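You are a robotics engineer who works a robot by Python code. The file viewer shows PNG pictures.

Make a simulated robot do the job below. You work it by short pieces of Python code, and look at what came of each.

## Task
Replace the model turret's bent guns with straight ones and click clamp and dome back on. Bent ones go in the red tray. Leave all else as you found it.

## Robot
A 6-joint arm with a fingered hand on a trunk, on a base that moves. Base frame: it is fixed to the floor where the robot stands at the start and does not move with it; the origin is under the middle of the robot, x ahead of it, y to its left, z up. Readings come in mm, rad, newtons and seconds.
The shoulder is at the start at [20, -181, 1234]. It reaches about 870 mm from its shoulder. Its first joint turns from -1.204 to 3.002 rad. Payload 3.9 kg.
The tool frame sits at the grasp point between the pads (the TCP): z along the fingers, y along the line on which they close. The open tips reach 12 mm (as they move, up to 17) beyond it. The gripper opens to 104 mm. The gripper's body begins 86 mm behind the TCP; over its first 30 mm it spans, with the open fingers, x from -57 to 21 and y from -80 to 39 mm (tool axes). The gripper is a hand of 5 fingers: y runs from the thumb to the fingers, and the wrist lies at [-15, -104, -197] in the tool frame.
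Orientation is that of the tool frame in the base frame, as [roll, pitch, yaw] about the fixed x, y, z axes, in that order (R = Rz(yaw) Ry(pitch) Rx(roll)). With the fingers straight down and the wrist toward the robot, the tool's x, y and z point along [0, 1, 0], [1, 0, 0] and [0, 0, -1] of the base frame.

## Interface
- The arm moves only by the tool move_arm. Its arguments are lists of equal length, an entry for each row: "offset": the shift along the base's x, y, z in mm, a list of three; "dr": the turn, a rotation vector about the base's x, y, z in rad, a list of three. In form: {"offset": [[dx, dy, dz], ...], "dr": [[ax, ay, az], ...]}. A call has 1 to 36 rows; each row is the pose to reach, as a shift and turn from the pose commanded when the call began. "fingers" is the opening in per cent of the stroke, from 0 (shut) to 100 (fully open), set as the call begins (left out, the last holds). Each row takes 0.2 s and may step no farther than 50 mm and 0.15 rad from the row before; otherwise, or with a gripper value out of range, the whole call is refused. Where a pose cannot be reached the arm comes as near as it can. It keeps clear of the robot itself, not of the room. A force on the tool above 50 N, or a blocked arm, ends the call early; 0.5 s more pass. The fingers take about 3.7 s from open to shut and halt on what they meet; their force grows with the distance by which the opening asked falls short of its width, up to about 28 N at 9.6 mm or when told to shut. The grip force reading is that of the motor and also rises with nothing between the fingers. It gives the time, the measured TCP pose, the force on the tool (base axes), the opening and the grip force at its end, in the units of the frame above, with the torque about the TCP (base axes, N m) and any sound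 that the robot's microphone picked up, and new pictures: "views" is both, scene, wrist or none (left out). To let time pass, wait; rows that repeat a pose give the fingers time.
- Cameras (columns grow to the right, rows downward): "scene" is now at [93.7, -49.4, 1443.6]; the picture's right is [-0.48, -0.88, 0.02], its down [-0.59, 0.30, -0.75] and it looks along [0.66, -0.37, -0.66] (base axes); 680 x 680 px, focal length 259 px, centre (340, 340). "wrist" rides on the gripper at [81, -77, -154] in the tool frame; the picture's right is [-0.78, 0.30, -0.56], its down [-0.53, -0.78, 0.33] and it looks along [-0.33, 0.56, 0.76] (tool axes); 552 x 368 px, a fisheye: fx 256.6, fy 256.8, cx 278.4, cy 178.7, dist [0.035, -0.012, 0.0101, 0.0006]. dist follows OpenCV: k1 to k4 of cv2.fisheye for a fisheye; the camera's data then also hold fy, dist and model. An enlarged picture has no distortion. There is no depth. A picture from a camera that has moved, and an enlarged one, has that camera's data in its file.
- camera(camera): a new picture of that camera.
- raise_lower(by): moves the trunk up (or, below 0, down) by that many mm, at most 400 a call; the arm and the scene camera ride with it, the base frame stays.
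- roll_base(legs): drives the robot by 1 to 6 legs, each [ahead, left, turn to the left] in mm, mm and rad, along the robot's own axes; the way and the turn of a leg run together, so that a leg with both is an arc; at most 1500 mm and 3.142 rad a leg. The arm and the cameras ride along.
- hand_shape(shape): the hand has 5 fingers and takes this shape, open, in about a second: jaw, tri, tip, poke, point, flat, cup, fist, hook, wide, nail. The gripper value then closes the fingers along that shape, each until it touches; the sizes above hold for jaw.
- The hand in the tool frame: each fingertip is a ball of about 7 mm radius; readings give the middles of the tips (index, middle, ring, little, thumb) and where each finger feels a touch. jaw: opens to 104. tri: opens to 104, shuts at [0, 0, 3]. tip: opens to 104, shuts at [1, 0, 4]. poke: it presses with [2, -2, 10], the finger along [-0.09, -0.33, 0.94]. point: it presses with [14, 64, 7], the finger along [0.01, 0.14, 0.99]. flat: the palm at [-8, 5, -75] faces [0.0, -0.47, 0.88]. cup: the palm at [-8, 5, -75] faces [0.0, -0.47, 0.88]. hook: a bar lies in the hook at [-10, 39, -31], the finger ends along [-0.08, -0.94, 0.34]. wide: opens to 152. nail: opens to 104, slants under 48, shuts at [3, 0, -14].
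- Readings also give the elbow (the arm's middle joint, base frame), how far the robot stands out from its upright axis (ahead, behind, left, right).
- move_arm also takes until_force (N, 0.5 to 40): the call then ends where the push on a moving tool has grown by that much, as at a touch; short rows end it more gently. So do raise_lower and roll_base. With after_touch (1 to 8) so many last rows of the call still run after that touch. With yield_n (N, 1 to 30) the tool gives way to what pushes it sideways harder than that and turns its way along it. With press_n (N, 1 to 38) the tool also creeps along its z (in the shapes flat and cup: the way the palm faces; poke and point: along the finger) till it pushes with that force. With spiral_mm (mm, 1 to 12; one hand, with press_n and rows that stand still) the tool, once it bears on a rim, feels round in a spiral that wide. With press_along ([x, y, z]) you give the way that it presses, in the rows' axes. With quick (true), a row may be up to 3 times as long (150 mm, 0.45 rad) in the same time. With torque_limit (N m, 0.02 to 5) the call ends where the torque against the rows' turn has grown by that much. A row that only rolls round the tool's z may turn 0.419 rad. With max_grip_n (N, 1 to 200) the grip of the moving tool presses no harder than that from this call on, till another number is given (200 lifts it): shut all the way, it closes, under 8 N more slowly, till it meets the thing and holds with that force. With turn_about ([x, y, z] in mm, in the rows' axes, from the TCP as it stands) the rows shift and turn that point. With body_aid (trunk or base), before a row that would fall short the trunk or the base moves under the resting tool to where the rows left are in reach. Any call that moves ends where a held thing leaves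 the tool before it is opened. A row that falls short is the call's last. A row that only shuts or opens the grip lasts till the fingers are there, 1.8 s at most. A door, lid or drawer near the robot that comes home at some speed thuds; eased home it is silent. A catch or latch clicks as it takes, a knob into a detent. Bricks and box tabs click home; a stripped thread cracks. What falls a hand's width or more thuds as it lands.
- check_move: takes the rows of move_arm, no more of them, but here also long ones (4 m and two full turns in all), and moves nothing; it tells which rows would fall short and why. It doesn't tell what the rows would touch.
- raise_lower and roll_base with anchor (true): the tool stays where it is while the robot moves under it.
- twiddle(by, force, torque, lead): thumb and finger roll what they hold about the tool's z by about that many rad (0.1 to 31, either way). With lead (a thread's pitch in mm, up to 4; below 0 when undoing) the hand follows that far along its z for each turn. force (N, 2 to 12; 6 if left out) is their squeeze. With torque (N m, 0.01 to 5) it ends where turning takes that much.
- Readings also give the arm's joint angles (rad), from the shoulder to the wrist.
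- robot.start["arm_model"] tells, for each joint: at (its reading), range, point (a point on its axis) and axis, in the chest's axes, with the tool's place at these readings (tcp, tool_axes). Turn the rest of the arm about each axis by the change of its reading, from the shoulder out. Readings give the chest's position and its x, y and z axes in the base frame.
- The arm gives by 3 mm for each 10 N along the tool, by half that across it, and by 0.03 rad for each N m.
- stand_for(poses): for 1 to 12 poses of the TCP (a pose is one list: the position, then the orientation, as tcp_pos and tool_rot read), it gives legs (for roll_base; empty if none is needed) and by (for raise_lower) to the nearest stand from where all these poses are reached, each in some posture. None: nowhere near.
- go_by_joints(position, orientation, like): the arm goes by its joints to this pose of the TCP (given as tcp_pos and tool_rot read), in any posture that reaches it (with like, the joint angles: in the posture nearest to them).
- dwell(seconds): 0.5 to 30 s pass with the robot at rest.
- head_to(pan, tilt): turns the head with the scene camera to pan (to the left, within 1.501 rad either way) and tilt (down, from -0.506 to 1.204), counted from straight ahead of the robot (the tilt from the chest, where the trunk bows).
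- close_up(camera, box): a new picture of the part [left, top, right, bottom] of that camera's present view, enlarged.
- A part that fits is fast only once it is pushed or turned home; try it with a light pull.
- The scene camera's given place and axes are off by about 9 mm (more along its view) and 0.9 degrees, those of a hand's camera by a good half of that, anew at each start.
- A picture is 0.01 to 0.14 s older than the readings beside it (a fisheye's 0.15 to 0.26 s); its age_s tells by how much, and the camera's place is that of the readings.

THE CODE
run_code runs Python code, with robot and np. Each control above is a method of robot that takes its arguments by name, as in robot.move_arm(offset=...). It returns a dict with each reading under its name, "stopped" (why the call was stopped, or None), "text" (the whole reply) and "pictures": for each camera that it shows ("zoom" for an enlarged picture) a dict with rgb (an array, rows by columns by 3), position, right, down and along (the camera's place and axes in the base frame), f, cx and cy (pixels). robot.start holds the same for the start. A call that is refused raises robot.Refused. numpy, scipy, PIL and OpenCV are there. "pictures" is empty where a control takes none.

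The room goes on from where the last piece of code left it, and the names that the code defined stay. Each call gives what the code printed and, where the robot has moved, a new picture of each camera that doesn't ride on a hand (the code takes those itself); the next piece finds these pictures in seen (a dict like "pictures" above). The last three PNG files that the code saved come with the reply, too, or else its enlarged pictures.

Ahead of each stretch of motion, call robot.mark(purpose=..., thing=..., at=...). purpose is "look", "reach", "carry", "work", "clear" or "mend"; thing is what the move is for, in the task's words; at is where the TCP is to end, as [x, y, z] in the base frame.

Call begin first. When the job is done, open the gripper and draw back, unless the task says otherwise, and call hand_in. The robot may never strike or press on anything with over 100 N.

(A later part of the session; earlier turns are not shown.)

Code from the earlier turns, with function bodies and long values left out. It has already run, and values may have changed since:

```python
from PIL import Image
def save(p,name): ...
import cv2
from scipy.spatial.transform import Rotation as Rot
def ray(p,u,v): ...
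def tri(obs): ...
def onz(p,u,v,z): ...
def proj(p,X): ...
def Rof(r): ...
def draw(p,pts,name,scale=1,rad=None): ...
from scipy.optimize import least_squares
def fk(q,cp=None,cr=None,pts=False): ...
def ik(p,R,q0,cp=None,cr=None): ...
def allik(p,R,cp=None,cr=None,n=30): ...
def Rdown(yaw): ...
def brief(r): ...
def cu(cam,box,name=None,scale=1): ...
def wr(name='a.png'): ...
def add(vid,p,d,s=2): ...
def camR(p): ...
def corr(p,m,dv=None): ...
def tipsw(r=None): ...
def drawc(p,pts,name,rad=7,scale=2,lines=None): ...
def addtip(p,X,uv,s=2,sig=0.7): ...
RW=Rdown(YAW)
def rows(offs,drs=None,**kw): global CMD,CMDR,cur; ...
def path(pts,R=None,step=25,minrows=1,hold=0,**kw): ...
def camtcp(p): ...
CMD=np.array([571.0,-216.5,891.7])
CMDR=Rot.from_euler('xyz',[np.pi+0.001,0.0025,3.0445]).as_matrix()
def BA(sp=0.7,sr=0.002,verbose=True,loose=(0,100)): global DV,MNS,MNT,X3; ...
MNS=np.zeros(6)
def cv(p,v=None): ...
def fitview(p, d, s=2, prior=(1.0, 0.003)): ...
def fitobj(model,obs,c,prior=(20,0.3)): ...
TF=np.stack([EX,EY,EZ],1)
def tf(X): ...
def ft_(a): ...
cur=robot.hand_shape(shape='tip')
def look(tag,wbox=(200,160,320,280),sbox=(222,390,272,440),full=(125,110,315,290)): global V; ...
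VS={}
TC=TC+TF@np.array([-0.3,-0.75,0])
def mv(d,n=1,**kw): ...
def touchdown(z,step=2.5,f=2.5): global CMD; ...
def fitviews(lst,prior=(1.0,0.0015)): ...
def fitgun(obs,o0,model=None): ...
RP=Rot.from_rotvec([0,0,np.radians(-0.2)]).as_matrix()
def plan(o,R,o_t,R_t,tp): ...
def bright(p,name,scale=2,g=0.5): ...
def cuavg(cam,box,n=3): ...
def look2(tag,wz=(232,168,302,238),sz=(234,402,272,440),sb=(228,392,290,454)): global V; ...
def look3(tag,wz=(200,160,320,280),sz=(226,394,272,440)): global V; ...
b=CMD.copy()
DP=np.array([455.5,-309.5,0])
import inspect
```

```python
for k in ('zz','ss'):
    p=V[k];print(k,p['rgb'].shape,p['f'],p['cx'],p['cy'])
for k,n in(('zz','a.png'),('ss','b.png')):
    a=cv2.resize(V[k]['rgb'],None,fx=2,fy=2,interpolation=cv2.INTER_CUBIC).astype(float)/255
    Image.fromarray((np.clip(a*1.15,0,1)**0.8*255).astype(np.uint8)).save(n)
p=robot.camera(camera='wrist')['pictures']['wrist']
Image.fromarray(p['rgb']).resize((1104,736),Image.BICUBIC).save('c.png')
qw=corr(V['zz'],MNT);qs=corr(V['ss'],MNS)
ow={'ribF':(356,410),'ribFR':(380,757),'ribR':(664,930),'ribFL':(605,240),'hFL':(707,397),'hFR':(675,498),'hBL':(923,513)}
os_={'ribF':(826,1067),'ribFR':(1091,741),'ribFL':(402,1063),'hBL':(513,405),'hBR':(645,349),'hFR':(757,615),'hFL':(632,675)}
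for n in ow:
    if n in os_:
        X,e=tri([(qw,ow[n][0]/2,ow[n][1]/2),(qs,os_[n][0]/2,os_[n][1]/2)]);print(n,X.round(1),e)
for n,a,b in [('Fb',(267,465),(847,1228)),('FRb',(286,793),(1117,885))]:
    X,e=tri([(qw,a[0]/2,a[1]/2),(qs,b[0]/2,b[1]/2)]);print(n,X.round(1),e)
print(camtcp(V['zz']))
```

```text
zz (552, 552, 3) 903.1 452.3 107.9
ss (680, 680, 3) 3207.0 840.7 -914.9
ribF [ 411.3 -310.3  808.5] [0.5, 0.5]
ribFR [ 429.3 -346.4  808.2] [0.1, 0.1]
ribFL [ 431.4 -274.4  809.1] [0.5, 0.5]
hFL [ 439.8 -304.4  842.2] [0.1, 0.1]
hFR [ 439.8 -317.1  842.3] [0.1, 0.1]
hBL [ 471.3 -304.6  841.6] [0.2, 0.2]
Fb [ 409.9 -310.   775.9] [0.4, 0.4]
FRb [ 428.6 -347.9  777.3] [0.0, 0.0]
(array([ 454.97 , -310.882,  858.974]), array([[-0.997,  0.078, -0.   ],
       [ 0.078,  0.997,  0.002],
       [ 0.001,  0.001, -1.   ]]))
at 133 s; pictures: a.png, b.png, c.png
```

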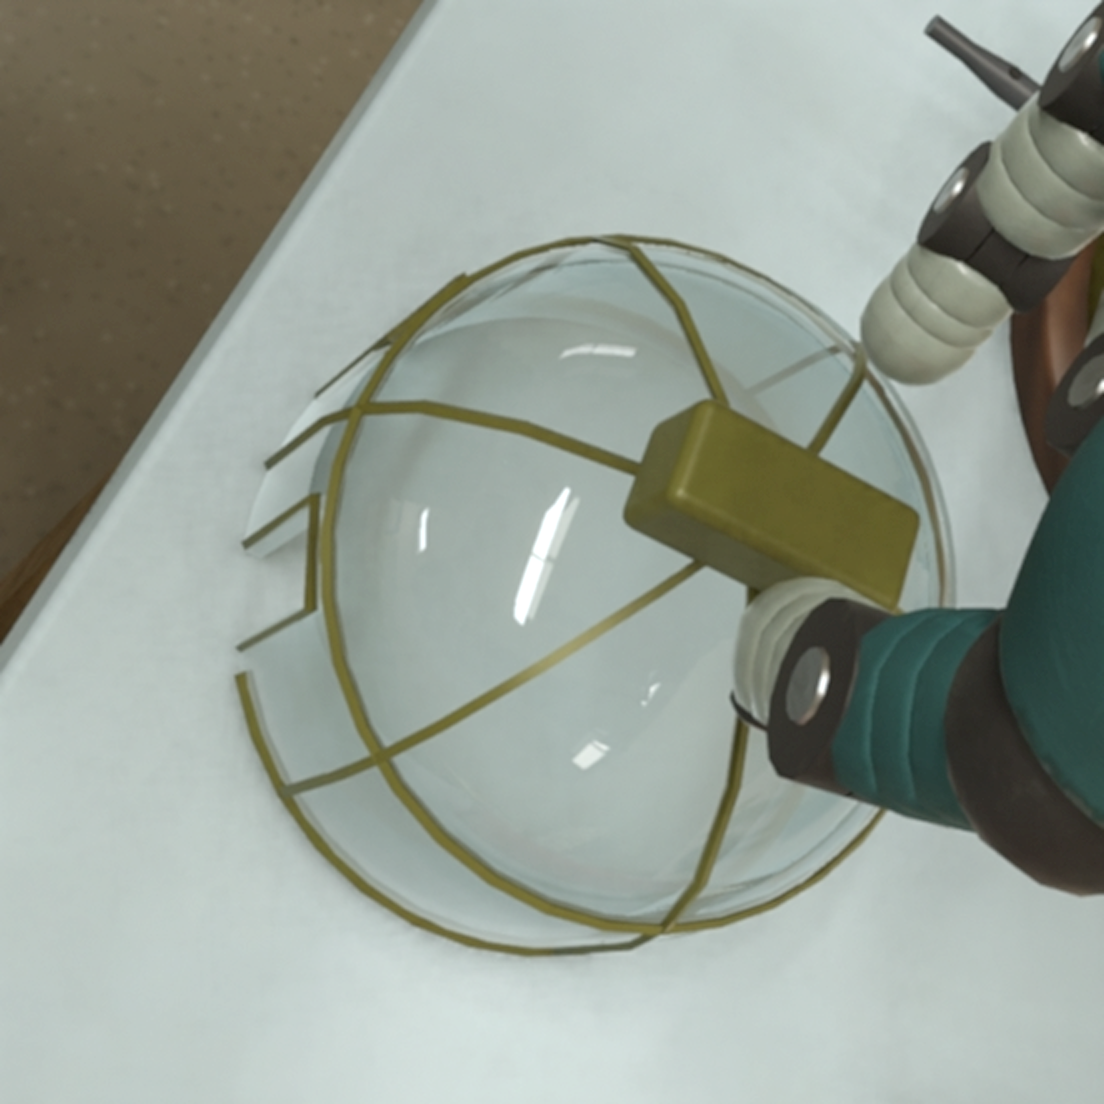

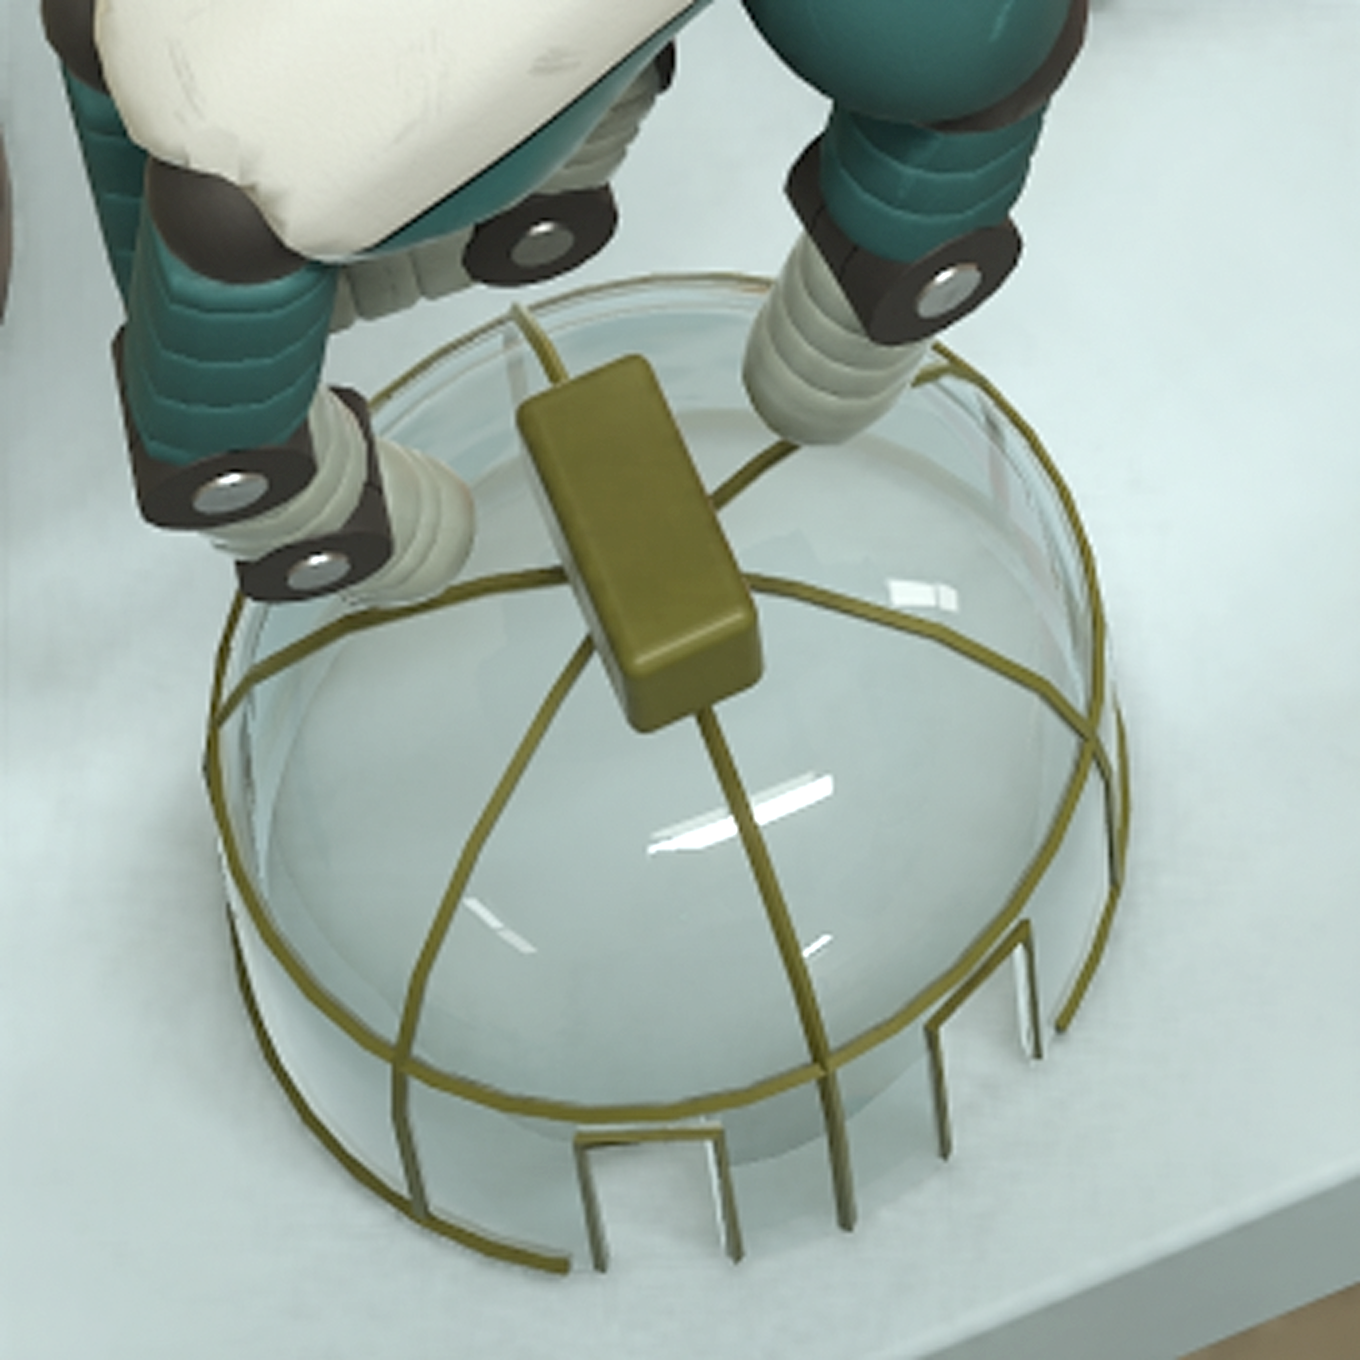

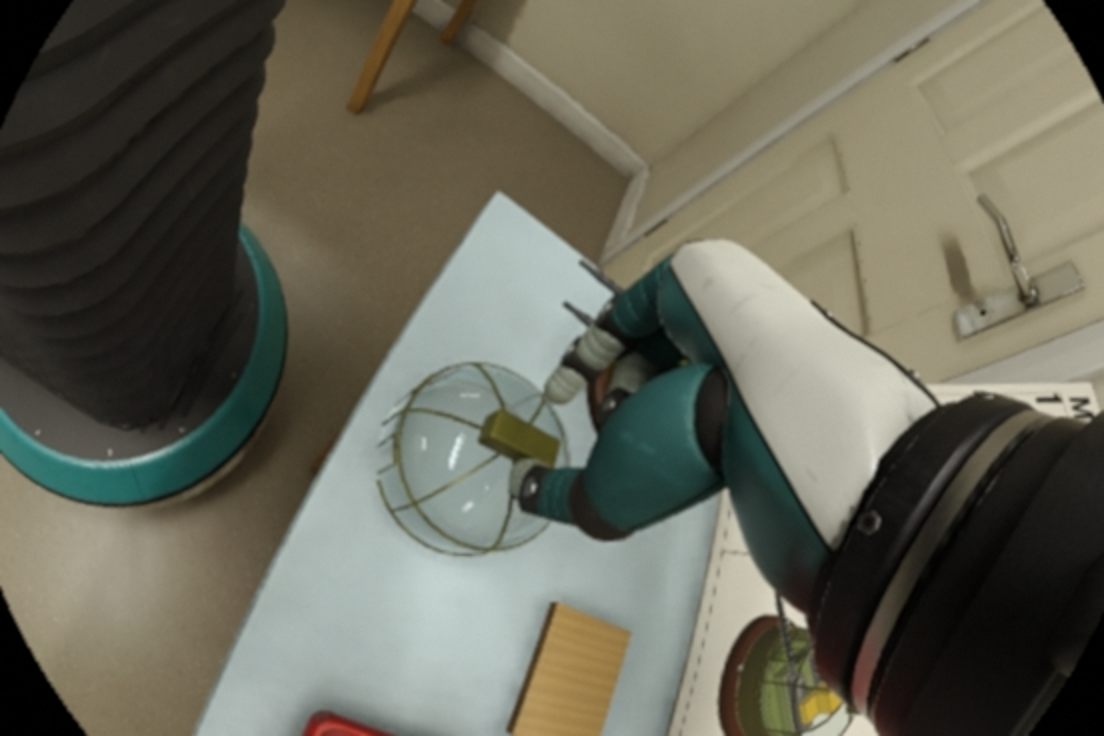

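```python
ow.update({'Fb':(267,465),'FRb':(286,793),'sRtl':(318,494),'sRtr':(312,610),'sRbl':(244,546),'sRbr':(238,649)})
os_.update({'Fb':(847,1228),'FRb':(1117,885),'sRtl':(930,1028),'sRtr':(1027,922),'sRbl':(945,1158),'sRbr':(1038,1057),'sLtl':(578,1138),'sLtr':(722,1132),'sLbl':(600,1270),'sLbr':(738,1260),'FLb':(422,1215),'ribL':(212,728)})
def dmodel(g):
    r,zr,a1,a2,hx,hy,hz,rb,zb,zb2,y1,y2,zs,rs=g
    P=lambda rr,a,z:np.array([rr*np.cos(np.radians(a)),rr*np.sin(np.radians(a)),z])
    S=lambda y,z:np.array([-np.sqrt(rs**2-y*y),y,z])
    return {'ribF':P(r,180,zr),'ribFL':P(r,a1,zr),'ribFR':P(r,-a1,zr),'ribR':P(r,-a2,zr),'ribL':P(r,a2,zr),
     'hFL':np.array([-hx,hy,hz]),'hFR':np.array([-hx,-hy,hz]),'hBL':np.array([hx,hy,hz]),'hBR':np.array([hx,-hy,hz]),
     'Fb':P(rb,180,zb),'FRb':P(rb,-a1,zb2),'FLb':P(rb,a1,zb2),
     'sRtl':S(-y1,zs),'sRtr':S(-y2,zs),'sRbl':S(-y1,zb),'sRbr':S(-y2,zb),'sLtl':S(y2,zs),'sLtr':S(y1,zs),'sLbl':S(y2,zb),'sLbr':S(y1,zb)}
def f(x):
    g=np.r_[x[3:11],0,x[11:16]];M=dmodel(g);R=Rot.from_rotvec([x[17],x[18],x[16]]).as_matrix();r=[]
    for q,d in ((qw,ow),(qs,os_)):
        for n,(u,v) in d.items():
            o,dd=ray(q,u/2,v/2);r+=list(np.cross(R@M[n]+x[:3]-o,dd))
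    return np.array(r)
x0=np.r_[455,-310,776,43,32,125,68,15.5,6,66,45,1,10,24,26,45,0,0,0]
so=least_squares(f,x0,loss='soft_l1',f_scale=.5);print(so.x.round(2),np.degrees(so.x[16:]));print(dict(zip(list(ow)+[k+'_s' for k in os_],np.linalg.norm(so.fun.reshape(-1,3),axis=1).round(1))))
DM=dmodel(np.r_[so.x[3:11],0,so.x[11:16]]);DO=so.x[:3].copy()
# seated pose from X3
ks=['ribF','ribFL','ribFR','ribR','hFL','hFR','hBL','hBR']
print(np.array([tf(X3[k])-DM[k] for k in ks]).round(1))
```

```text
[ 455.75 -311.17  776.5    44.13   32.55  125.16   70.71   15.46    6.52
   65.79   45.81    1.39   10.94   23.37   29.95   45.22   -0.02   -0.
   -0.01] [-1.419 -0.068 -0.423]
{'ribF': np.float64(0.8), 'ribFR': np.float64(0.1), 'ribR': np.float64(0.1), 'ribFL': np.float64(0.9), 'hFL': np.float64(0.3), 'hFR': np.float64(0.2), 'hBL': np.float64(0.2), 'Fb': np.float64(0.5), 'FRb': np.float64(0.1), 'sRtl': np.float64(0.1), 'sRtr': np.float64(0.3), 'sRbl': np.float64(0.5), 'sRbr': np.float64(0.5), 'ribF_s': np.float64(0.2), 'ribFR_s': np.float64(0.4), 'ribFL_s': np.float64(0.1), 'hBL_s': np.float64(0.5), 'hBR_s': np.float64(0.1), 'hFR_s': np.float64(0.3), 'hFL_s': np.float64(0.2), 'Fb_s': np.float64(0.3), 'FRb_s': np.float64(0.1), 'sRtl_s': np.float64(0.2), 'sRtr_s': np.float64(0.3), 'sRbl_s': np.float64(0.2), 'sRbr_s': np.float64(0.2), 'sLtl_s': np.float64(0.2), 'sLtr_s': np.float64(0.3), 'sLbl_s': np.float64(0.2), 'sLbr_s': np.float64(0.2), 'FLb_s': np.float64(0.1), 'ribL_s': np.float64(0.2)}
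[[  0.9   0.5 808.1]
 [ -0.6  -0.7 809.6]
 [  0.3   0.6 808.2]
 [  1.6   1.4 806.3]
 [ -0.    0.1 808.1]
 [  1.6   1.8 805.1]
 [  0.8   0.6 806.9]
 [  1.5   1.4 804.9]]
at 133 s; pictures: none, as the robot has not moved
```

```python
robot.mark(purpose='reach',thing='dome',at=[456.2,-310.5,841.5])
Rg=Rot.from_euler('z',np.radians(2.0)).as_matrix()@CMDR
path([[456.2,-310.5,850],[456.2,-310.5,842]],R=Rg,step=[5,4],until_force=4)
if cur['stopped']: CMD[:2]=[456.2,-310.5]
look3(44,wz=(180,160,300,280),sz=(300,410,355,465))
print(V['ss']['cx'],V['ss']['cy'],VS[43]['ss']['cx'],VS[43]['ss']['cy'])
```

```text
{'stopped': None, 'time': 134.1, 'tcp_pos': [456.4, -310.7, 842.9], 'tool_rot': [3.136, -0.003, 3.098], 'wrist_force': [-1.1, -0.3, 1.4], 'wrist_torque': [-0.02, 0.01, -0.03], 'finger_gap': 26.6, 'grasp_force': 0.0}
   fingertips: [[0.2, 20.7, 4.2], [-9.0, -3.5, -46.2], [-25.4, -7.5, -54.4], [-36.4, -7.8, -61.6], [-0.8, -21.6, 3.2]] | touch: [[1.7, 21.7, 11.8], -, -, -, -] | joint angles: [0.325, 0.318, 0.0, 1.567, -2.161, 1.773, 1.78] | joints allow a turn about the tool's z of: [1.222, -0.349]
   CMD [ 456.2 -310.5  842. ]
494.5 -865.5 840.7 -914.9
at 134 s; pictures: scene, a.png, b.png
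```

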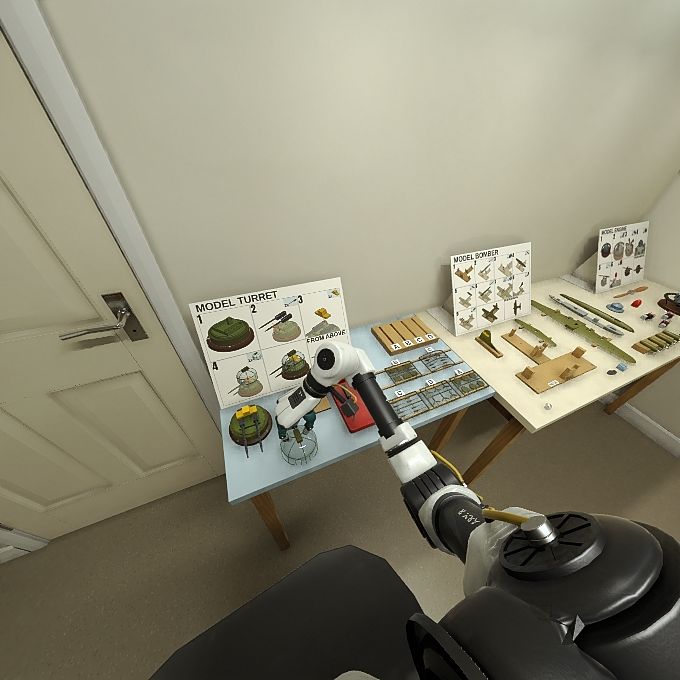

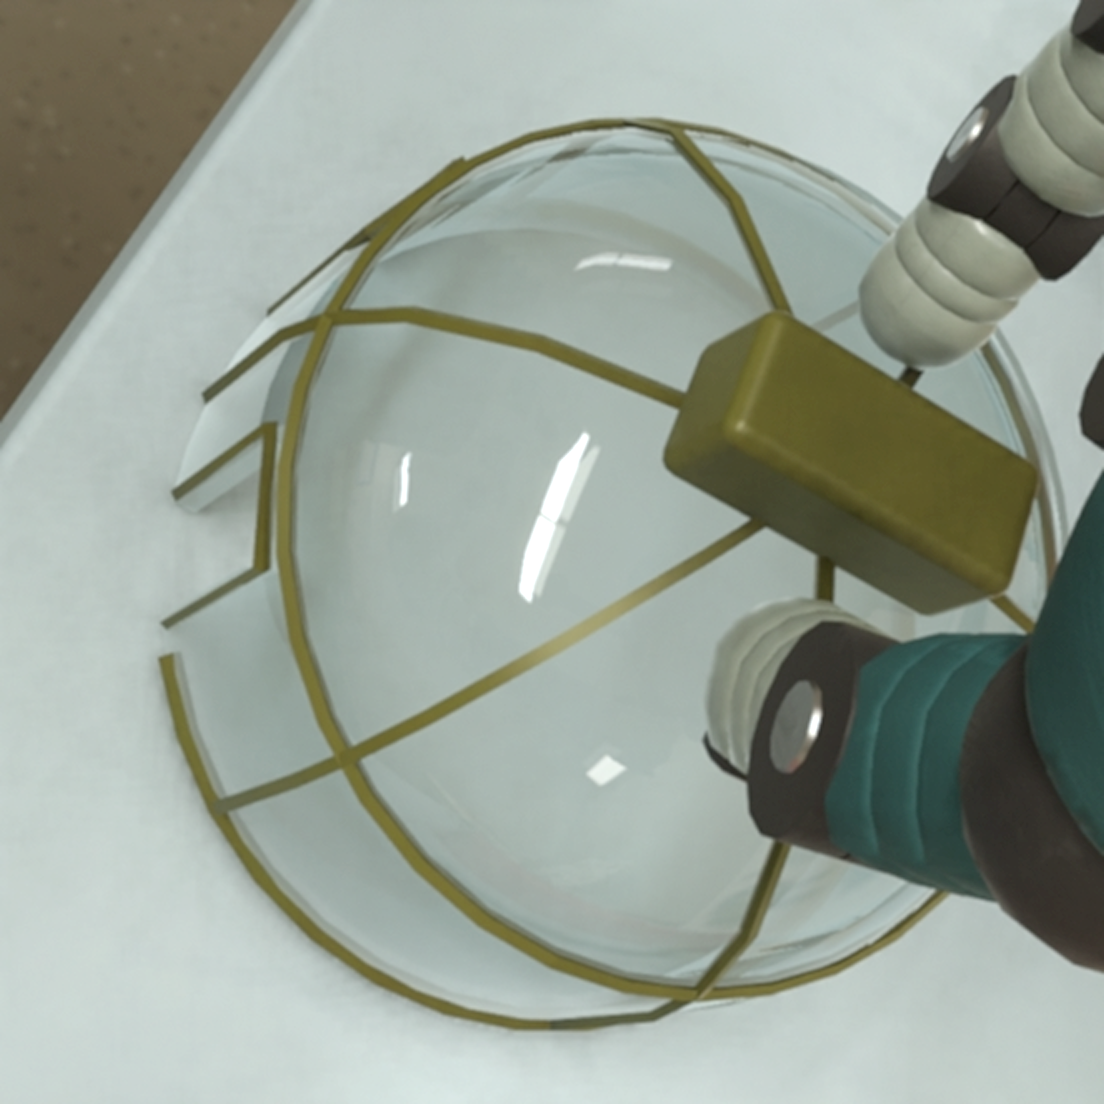

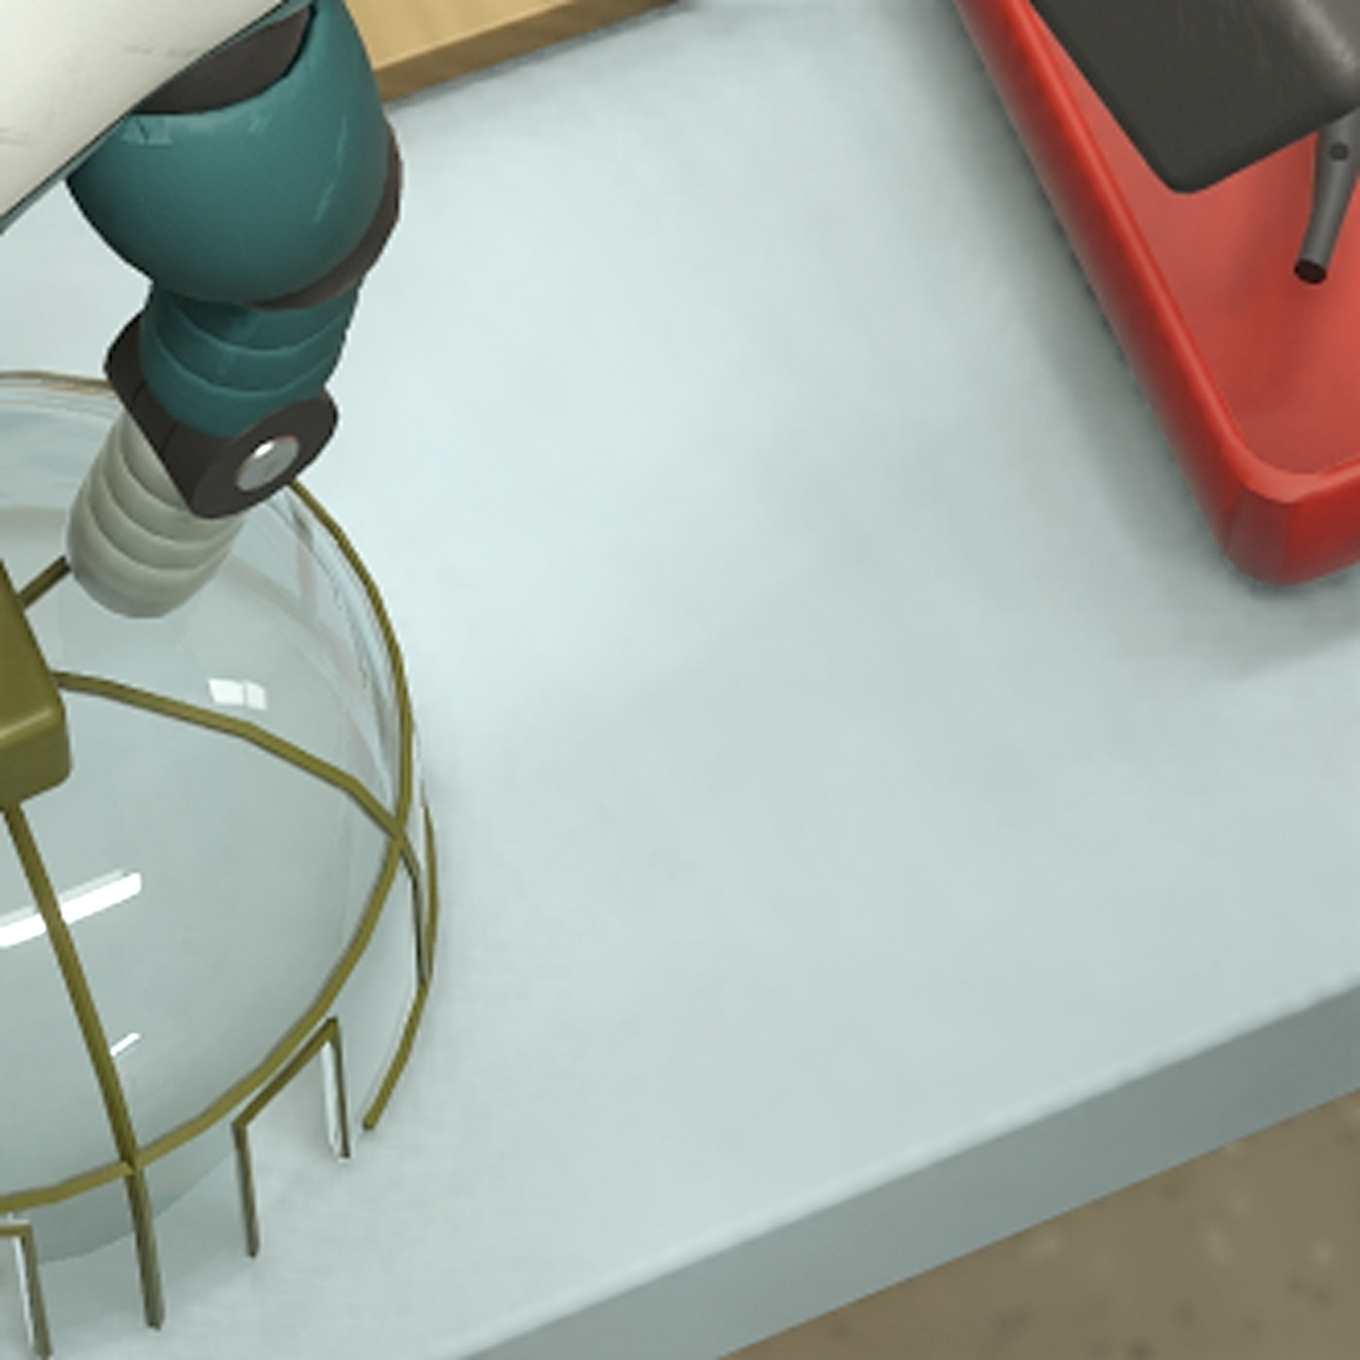

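```python
rows([[0,0,0.6]]*6,fingers=0,max_grip_n=12)
look3(45,wz=(180,160,300,280),sz=(272,414,327,469))
```

```text
{'stopped': None, 'time': 136.2, 'tcp_pos': [456.4, -311.2, 845.8], 'tool_rot': [3.136, -0.001, 3.096], 'wrist_force': [0.7, -1.7, 4.4], 'wrist_torque': [0.04, 0.0, -0.02], 'finger_gap': 12.2, 'grasp_force': 12.0}
   mean force: [0.21, -1.31, 5.58] | fingertips: [[1.4, 11.2, 4.0], [-8.9, -1.9, -57.8], [-25.8, -4.7, -65.9], [-37.1, -5.3, -70.4], [0.1, -14.6, 3.2]] | touch: [[2.7, 12.5, 11.9], -, -, -, [0.9, -12.5, 6.0]] | joint angles: [0.328, 0.321, 0.0, 1.573, -2.157, 1.775, 1.787] | joints allow a turn about the tool's z of: [1.222, -0.349]
   CMD [ 456.2 -310.5  842.6]
at 136 s; pictures: scene, a.png, b.png
```

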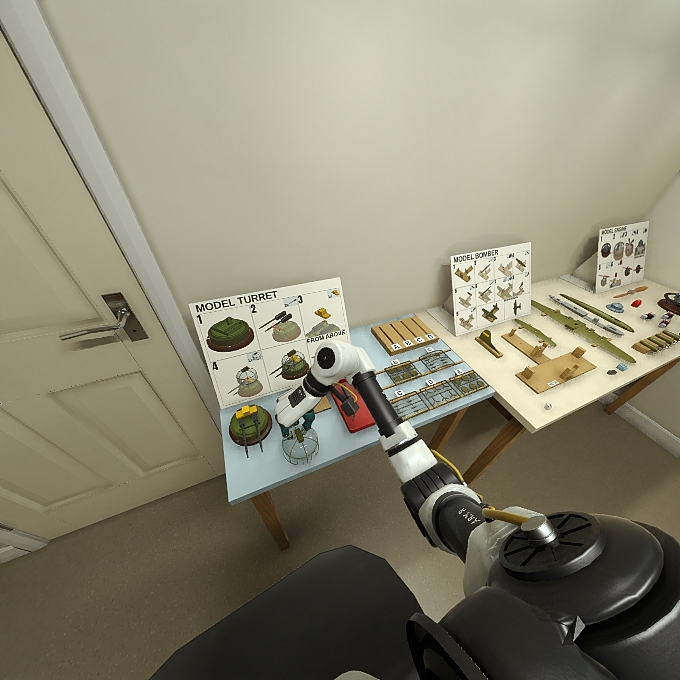

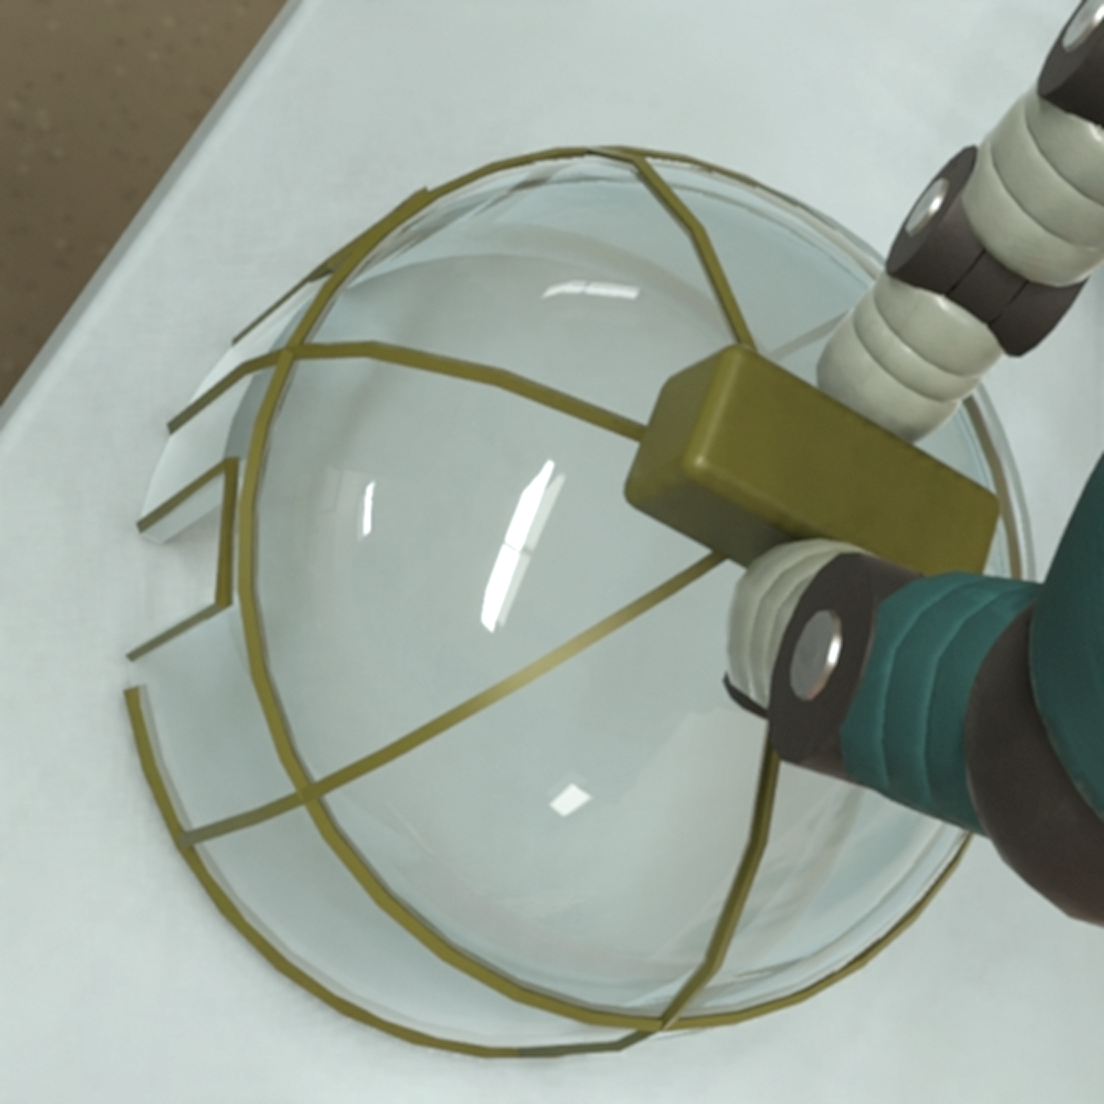

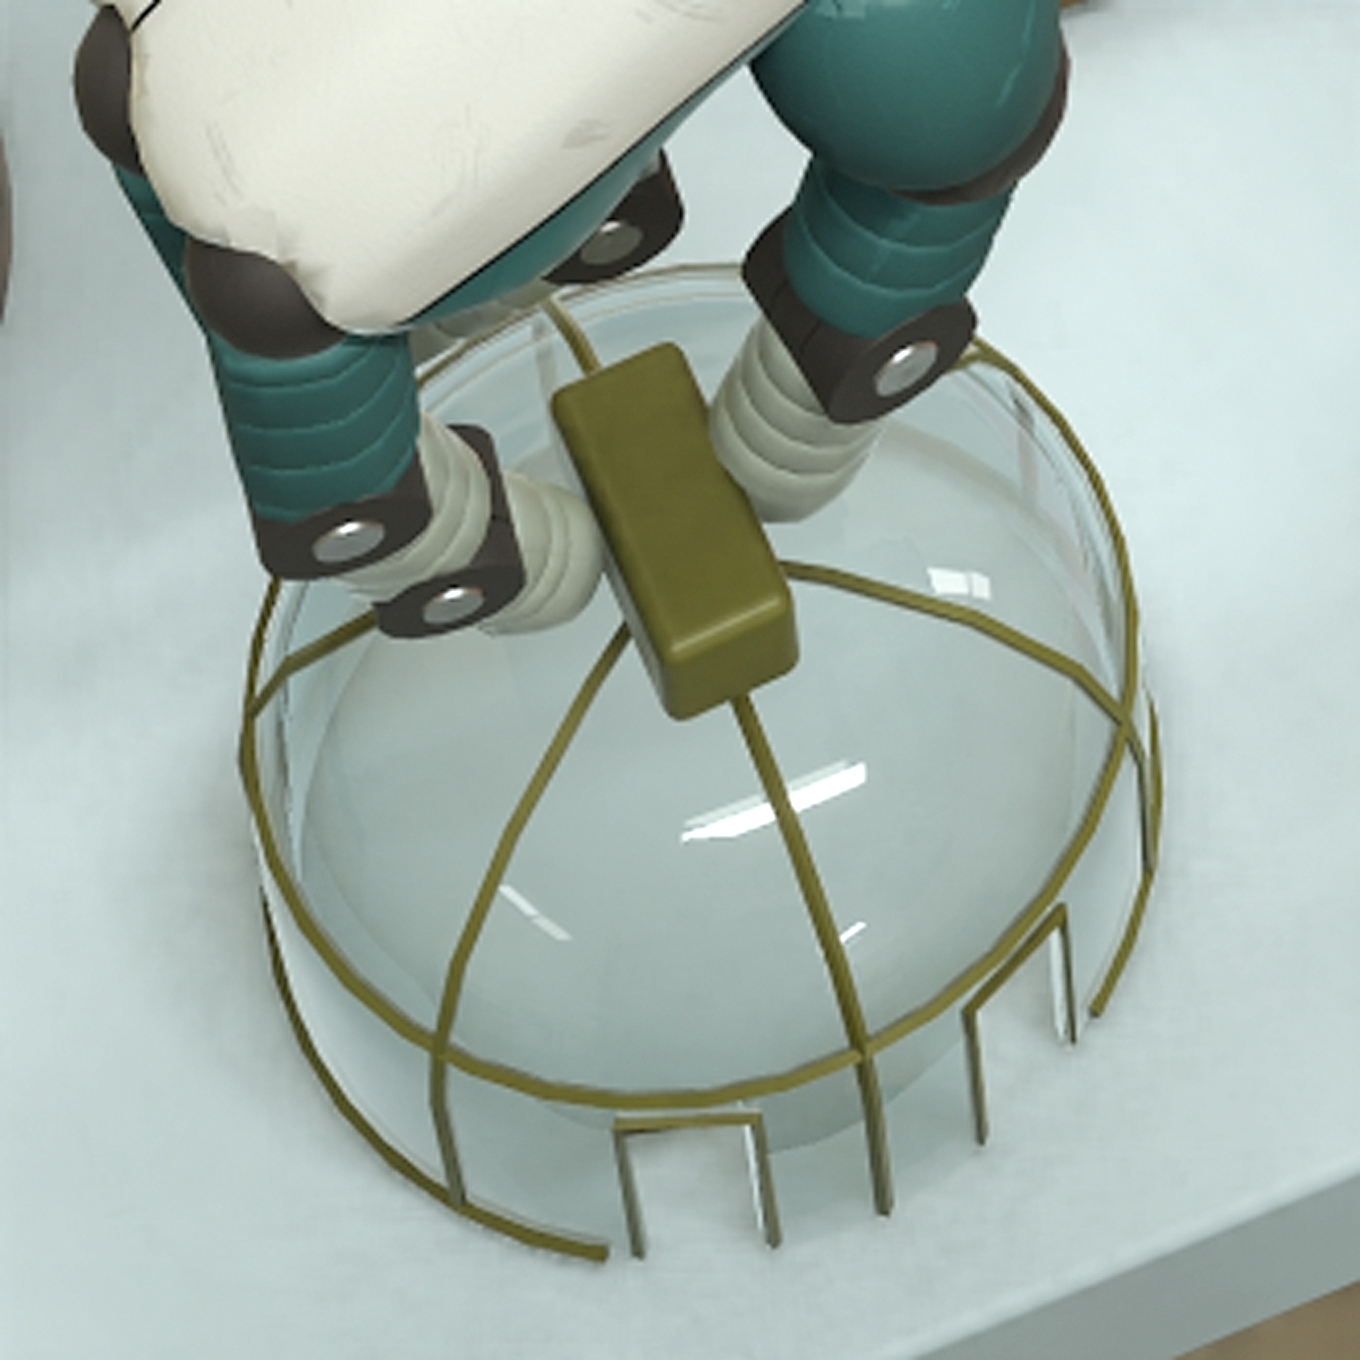

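```python
qw=corr(V['zz'],MNT);qs=corr(V['ss'],MNS)
for n,a,b in [('hFR',(697,462),(789,598)),('hFRb',(626,497),(798,664)),('idx',(872,385),(778,460)),('ribF',(290,352),(862,1053))]:
    X,e=tri([(qw,a[0]/2,a[1]/2),(qs,b[0]/2,b[1]/2)]);print(n,X.round(1),e)
robot.mark(purpose='carry',thing='dome',at=[569.6,-217,876])
path([[456.2,-310.5,856]],step=4.5,hold=1)
look3(46,wz=(180,160,300,280),sz=(272,414,327,469))
```

```text
hFR [ 438.6 -320.3  844.6] [0.1, 0.1]
hFRb [ 438.7 -320.4  831.5] [0.1, 0.1]
idx [ 438.5 -320.6  871.2] [0.3, 0.3]
ribF [ 410.4 -313.7  810. ] [0.2, 0.2]
{'stopped': None, 'time': 137.3, 'tcp_pos': [456.2, -311.8, 856.4], 'tool_rot': [3.138, -0.003, 3.098], 'wrist_force': [0.3, 0.1, -0.8], 'wrist_torque': [0.01, 0.04, -0.01], 'finger_gap': 11.4, 'grasp_force': 12.1}
   fingertips: [[1.4, 11.2, 4.0], [-9.2, -2.3, -59.4], [-25.8, -4.7, -65.9], [-37.1, -5.3, -70.4], [-1.5, -15.2, 2.6]] | touch: [[2.8, 11.7, 11.2], -, -, -, [-0.2, -13.7, 6.8]] | joint angles: [0.339, 0.325, 0.0, 1.595, -2.147, 1.799, 1.812] | joints allow a turn about the tool's z of: [1.047, -0.349]
   CMD [ 456.2 -310.5  856. ]
at 137 s; pictures: scene, a.png, b.png
```

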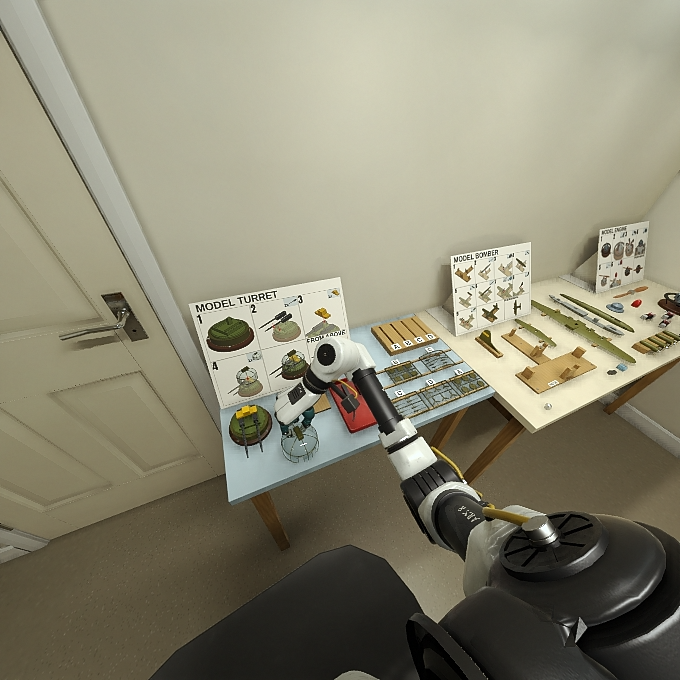

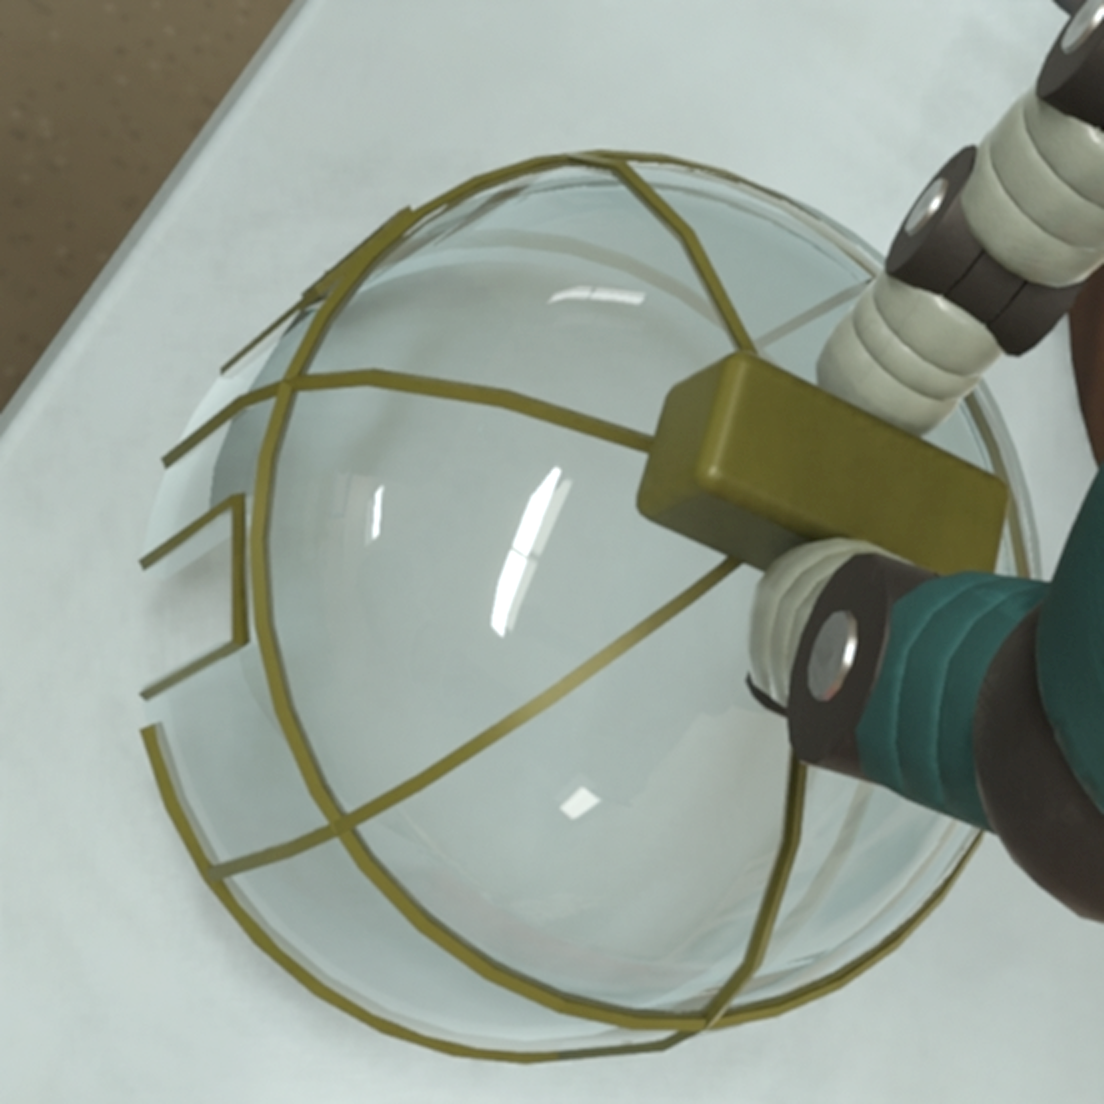

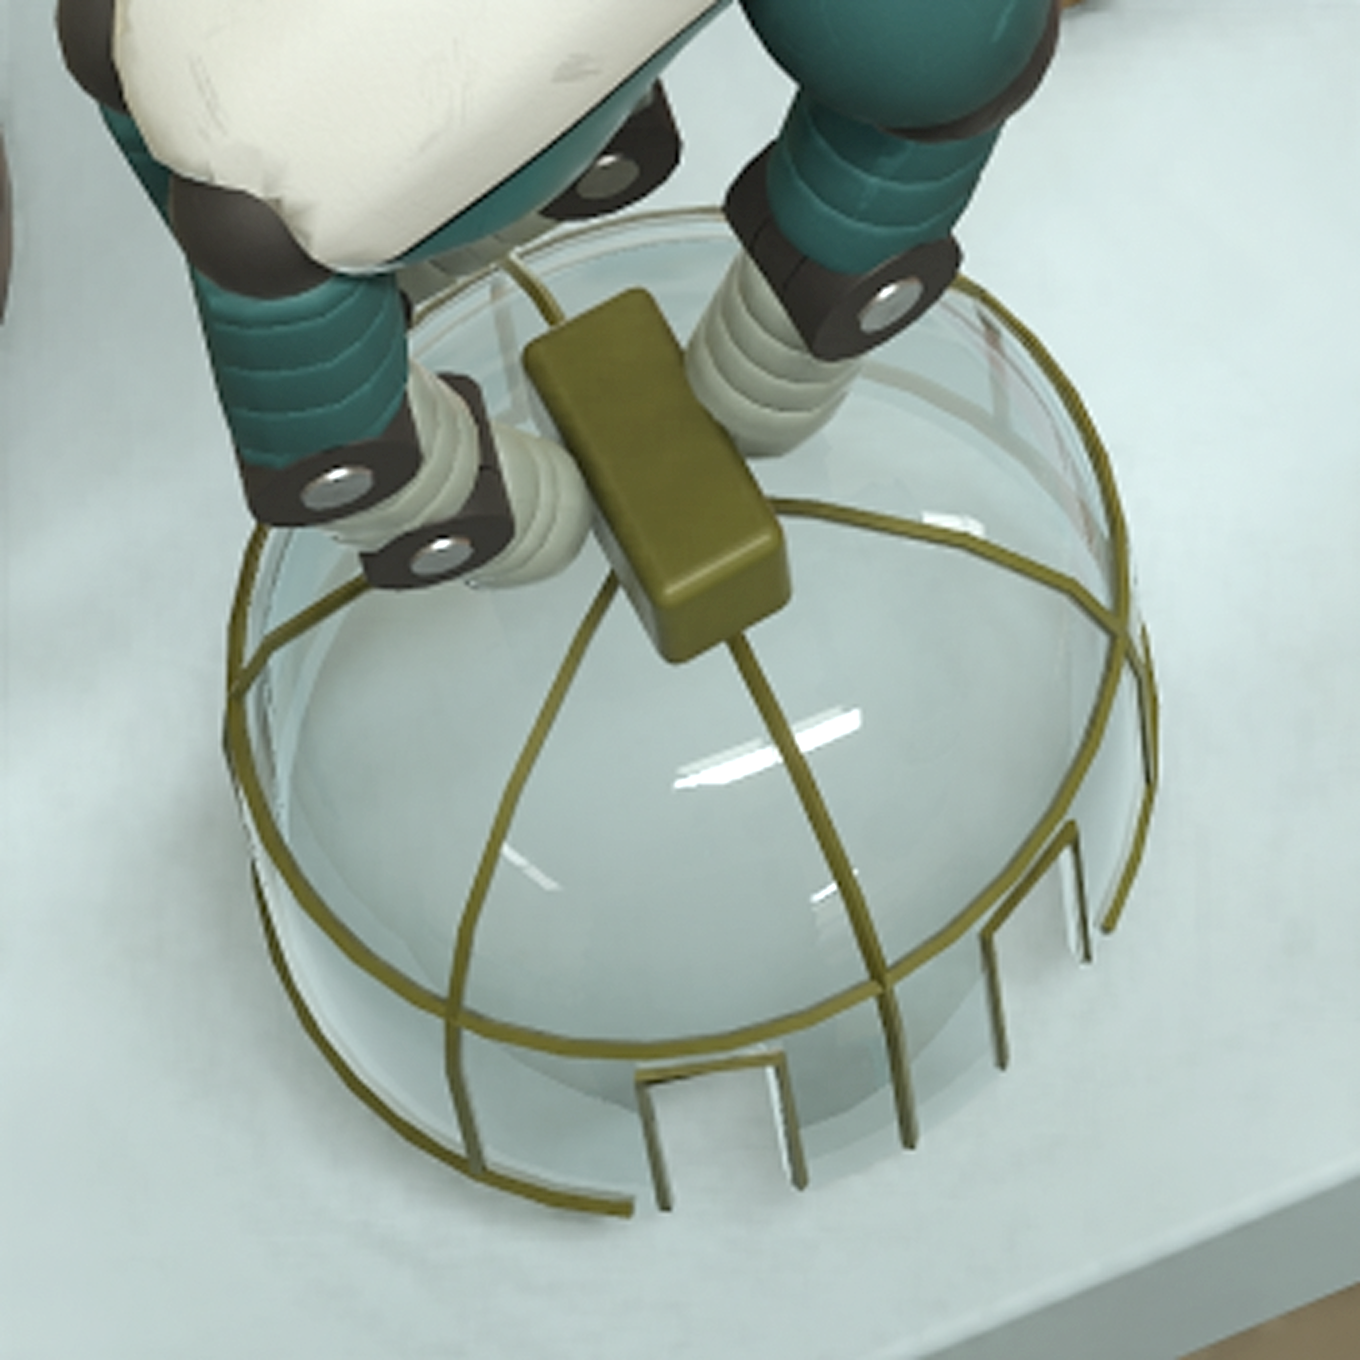

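```python
def fitdome(obs,o0):
    def f(x):
        R=Rot.from_rotvec(x[3:]).as_matrix();r=[]
        for q,d in obs:
            for n,(u,v) in d.items():
                o,dd=ray(q,u/2,v/2);r+=list(np.cross(R@DM[n]+x[:3]-o,dd))
        return np.array(r)
    so=least_squares(f,np.r_[o0,0,0,0],loss='soft_l1',f_scale=.5,x_scale=[1,1,1,.02,.02,.02])
    R=Rot.from_rotvec(so.x[3:]).as_matrix()
    print('dome',so.x[:3].round(1),'turret',tf(so.x[:3]).round(1),'rot(turret) deg',np.degrees(Rot.from_matrix(TF.T@R).as_rotvec()).round(1),np.linalg.norm(so.fun.reshape(-1,3),axis=1).round(1))
    return so.x[:3],R
w45={'ribF':(290,352),'ribFR':(307,795),'ribR':(663,1024),'ribFL':(622,153),'hFL':(736,344),'hFR':(697,462),'hBL':(1000,499),'Fb':(170,430),'FRb':(182,841),'sRtl':(232,461),'sRtr':(224,605),'sRbl':(139,528),'sRbr':(129,658)}
s45={'ribF':(862,1053),'ribFR':(1127,724),'ribFL':(439,1051),'hBL':(550,393),'hBR':(679,337),'hFR':(792,601),'hFL':(668,661),'Fb':(884,1214),'FRb':(1151,870),'sRtl':(967,1014),'sRtr':(1062,906),'sRbl':(982,1143),'sRbr':(1073,1042),'sLtl':(617,1125),'sLtr':(759,1117),'sLbl':(639,1256),'sLbr':(775,1246),'FLb':(459,1203),'ribL':(248,718)}
w46={'ribF':(290,384),'ribFR':(342,826),'ribR':(707,1023),'ribFL':(603,158),'hFL':(738,349),'hFR':(711,473),'hBL':(1010,485),'Fb':(165,463),'FRb':(214,875),'sRtl':(239,496),'sRtr':(240,642),'sRbl':(141,565),'sRbr':(142,696)}
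s46={'ribF':(884,986),'ribFR':(1121,636),'ribFL':(453,1017),'hBL':(521,349),'hBR':(646,283),'hFR':(785,538),'hFL':(664,606),'Fb':(909,1147),'FRb':(1151,786),'sRtl':(985,937),'sRtr':(1074,824),'sRbl':(1003,1068),'sRbr':(1087,961),'sLtl':(640,1077),'sLtr':(783,1058),'sLbl':(665,1209),'sLbr':(802,1188),'FLb':(477,1169),'ribL':(233,696)}
fitdome([(corr(VS[45]['zz'],MNT),w45),(corr(VS[45]['ss'],MNS),s45)],DO)
fitdome([(corr(VS[45]['zz'],MNT),w45)],DO)
o,R=fitdome([(corr(V['zz'],MNT),w46),(corr(V['ss'],MNS),s46)],DO)
fitdome([(corr(V['zz'],MNT),w46)],DO)
fitdome([(corr(V['ss'],MNS),s46)],DO)
tp=camtcp(V['zz'])[0];print(tp,cur['tcp_pos'])
T,RT=plan(o,R,ft_([0,0,808]),TF@RP,tp);print(T,tf(T),Rot.from_matrix(RT).as_euler('xyz'))
pts=[[457,-310,890],[468,-304,918],[500,-281,932],[545,-240,934],[T[0],T[1],928]]
rv=Rot.from_matrix(RT@CMDR.T).as_rotvec()
print(robot.check_move(offset=(np.array(pts)-CMD).tolist(),dr=[(rv*(k+1)/5).tolist() for k in range(5)])['text'])
```

```text
dome [ 454.6 -314.6  778.1] turret [-105.7 -106.6  778.1] rot(turret) deg [-0.1 -0.4  4.1] [0.3 0.2 0.5 3.1 0.5 0.7 0.7 0.3 0.3 0.3 0.1 0.1 0.3 0.2 0.1 0.2 0.2 0.2
 0.3 0.2 0.2 0.1 0.2 0.4 0.3 0.2 0.3 0.2 0.2 0.2 0.2 0.2]
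dome [ 454.7 -314.2  777.1] turret [-105.6 -106.2  777.1] rot(turret) deg [-0.2 -0.2  4.2] [0.3 0.  0.3 3.2 0.3 0.7 0.4 0.3 0.1 0.4 0.2 0.1 0.2]
dome [ 454.9 -314.5  789.1] turret [-105.4 -106.5  789.1] rot(turret) deg [-1.  -0.5  8.3] [0.4 0.1 0.3 2.9 0.5 0.6 0.5 0.6 0.1 0.4 0.5 0.7 0.6 0.2 0.5 0.2 0.4 0.2
 0.2 0.3 0.4 0.4 0.2 0.4 0.4 0.3 0.4 0.2 0.3 0.2 0.3 0.2]
dome [ 454.4 -314.6  788.9] turret [-105.8 -106.6  788.9] rot(turret) deg [-1.1 -0.1  8.5] [0.2 0.1 0.3 3.2 0.4 0.7 0.3 0.3 0.4 0.2 0.3 0.3 0.3]
dome [ 456.5 -314.8  785.8] turret [-103.7 -106.6  785.8] rot(turret) deg [-0.9 -0.4  8.5] [0.1 0.2 0.1 0.3 0.1 0.2 0.2 0.2 0.4 0.1 0.1 0.3 0.  0.2 0.3 0.1 0.  0.2
 0.2]
[ 455.161 -312.136  856.104] [456.2, -311.8, 856.4]
[ 571.644 -215.473  874.97 ] [  1.8   2.9 875. ] [ 3.125 -0.008  2.95 ]
every row is in reach
fingertips at the last pose, as now bent (base frame): [[572.0, -205.0, 924.0], [580.0, -221.0, 987.0], [595.0, -227.0, 992.0], [607.0, -229.0, 997.0], [569.0, -231.0, 924.0]]
at 137 s; pictures: scene
```

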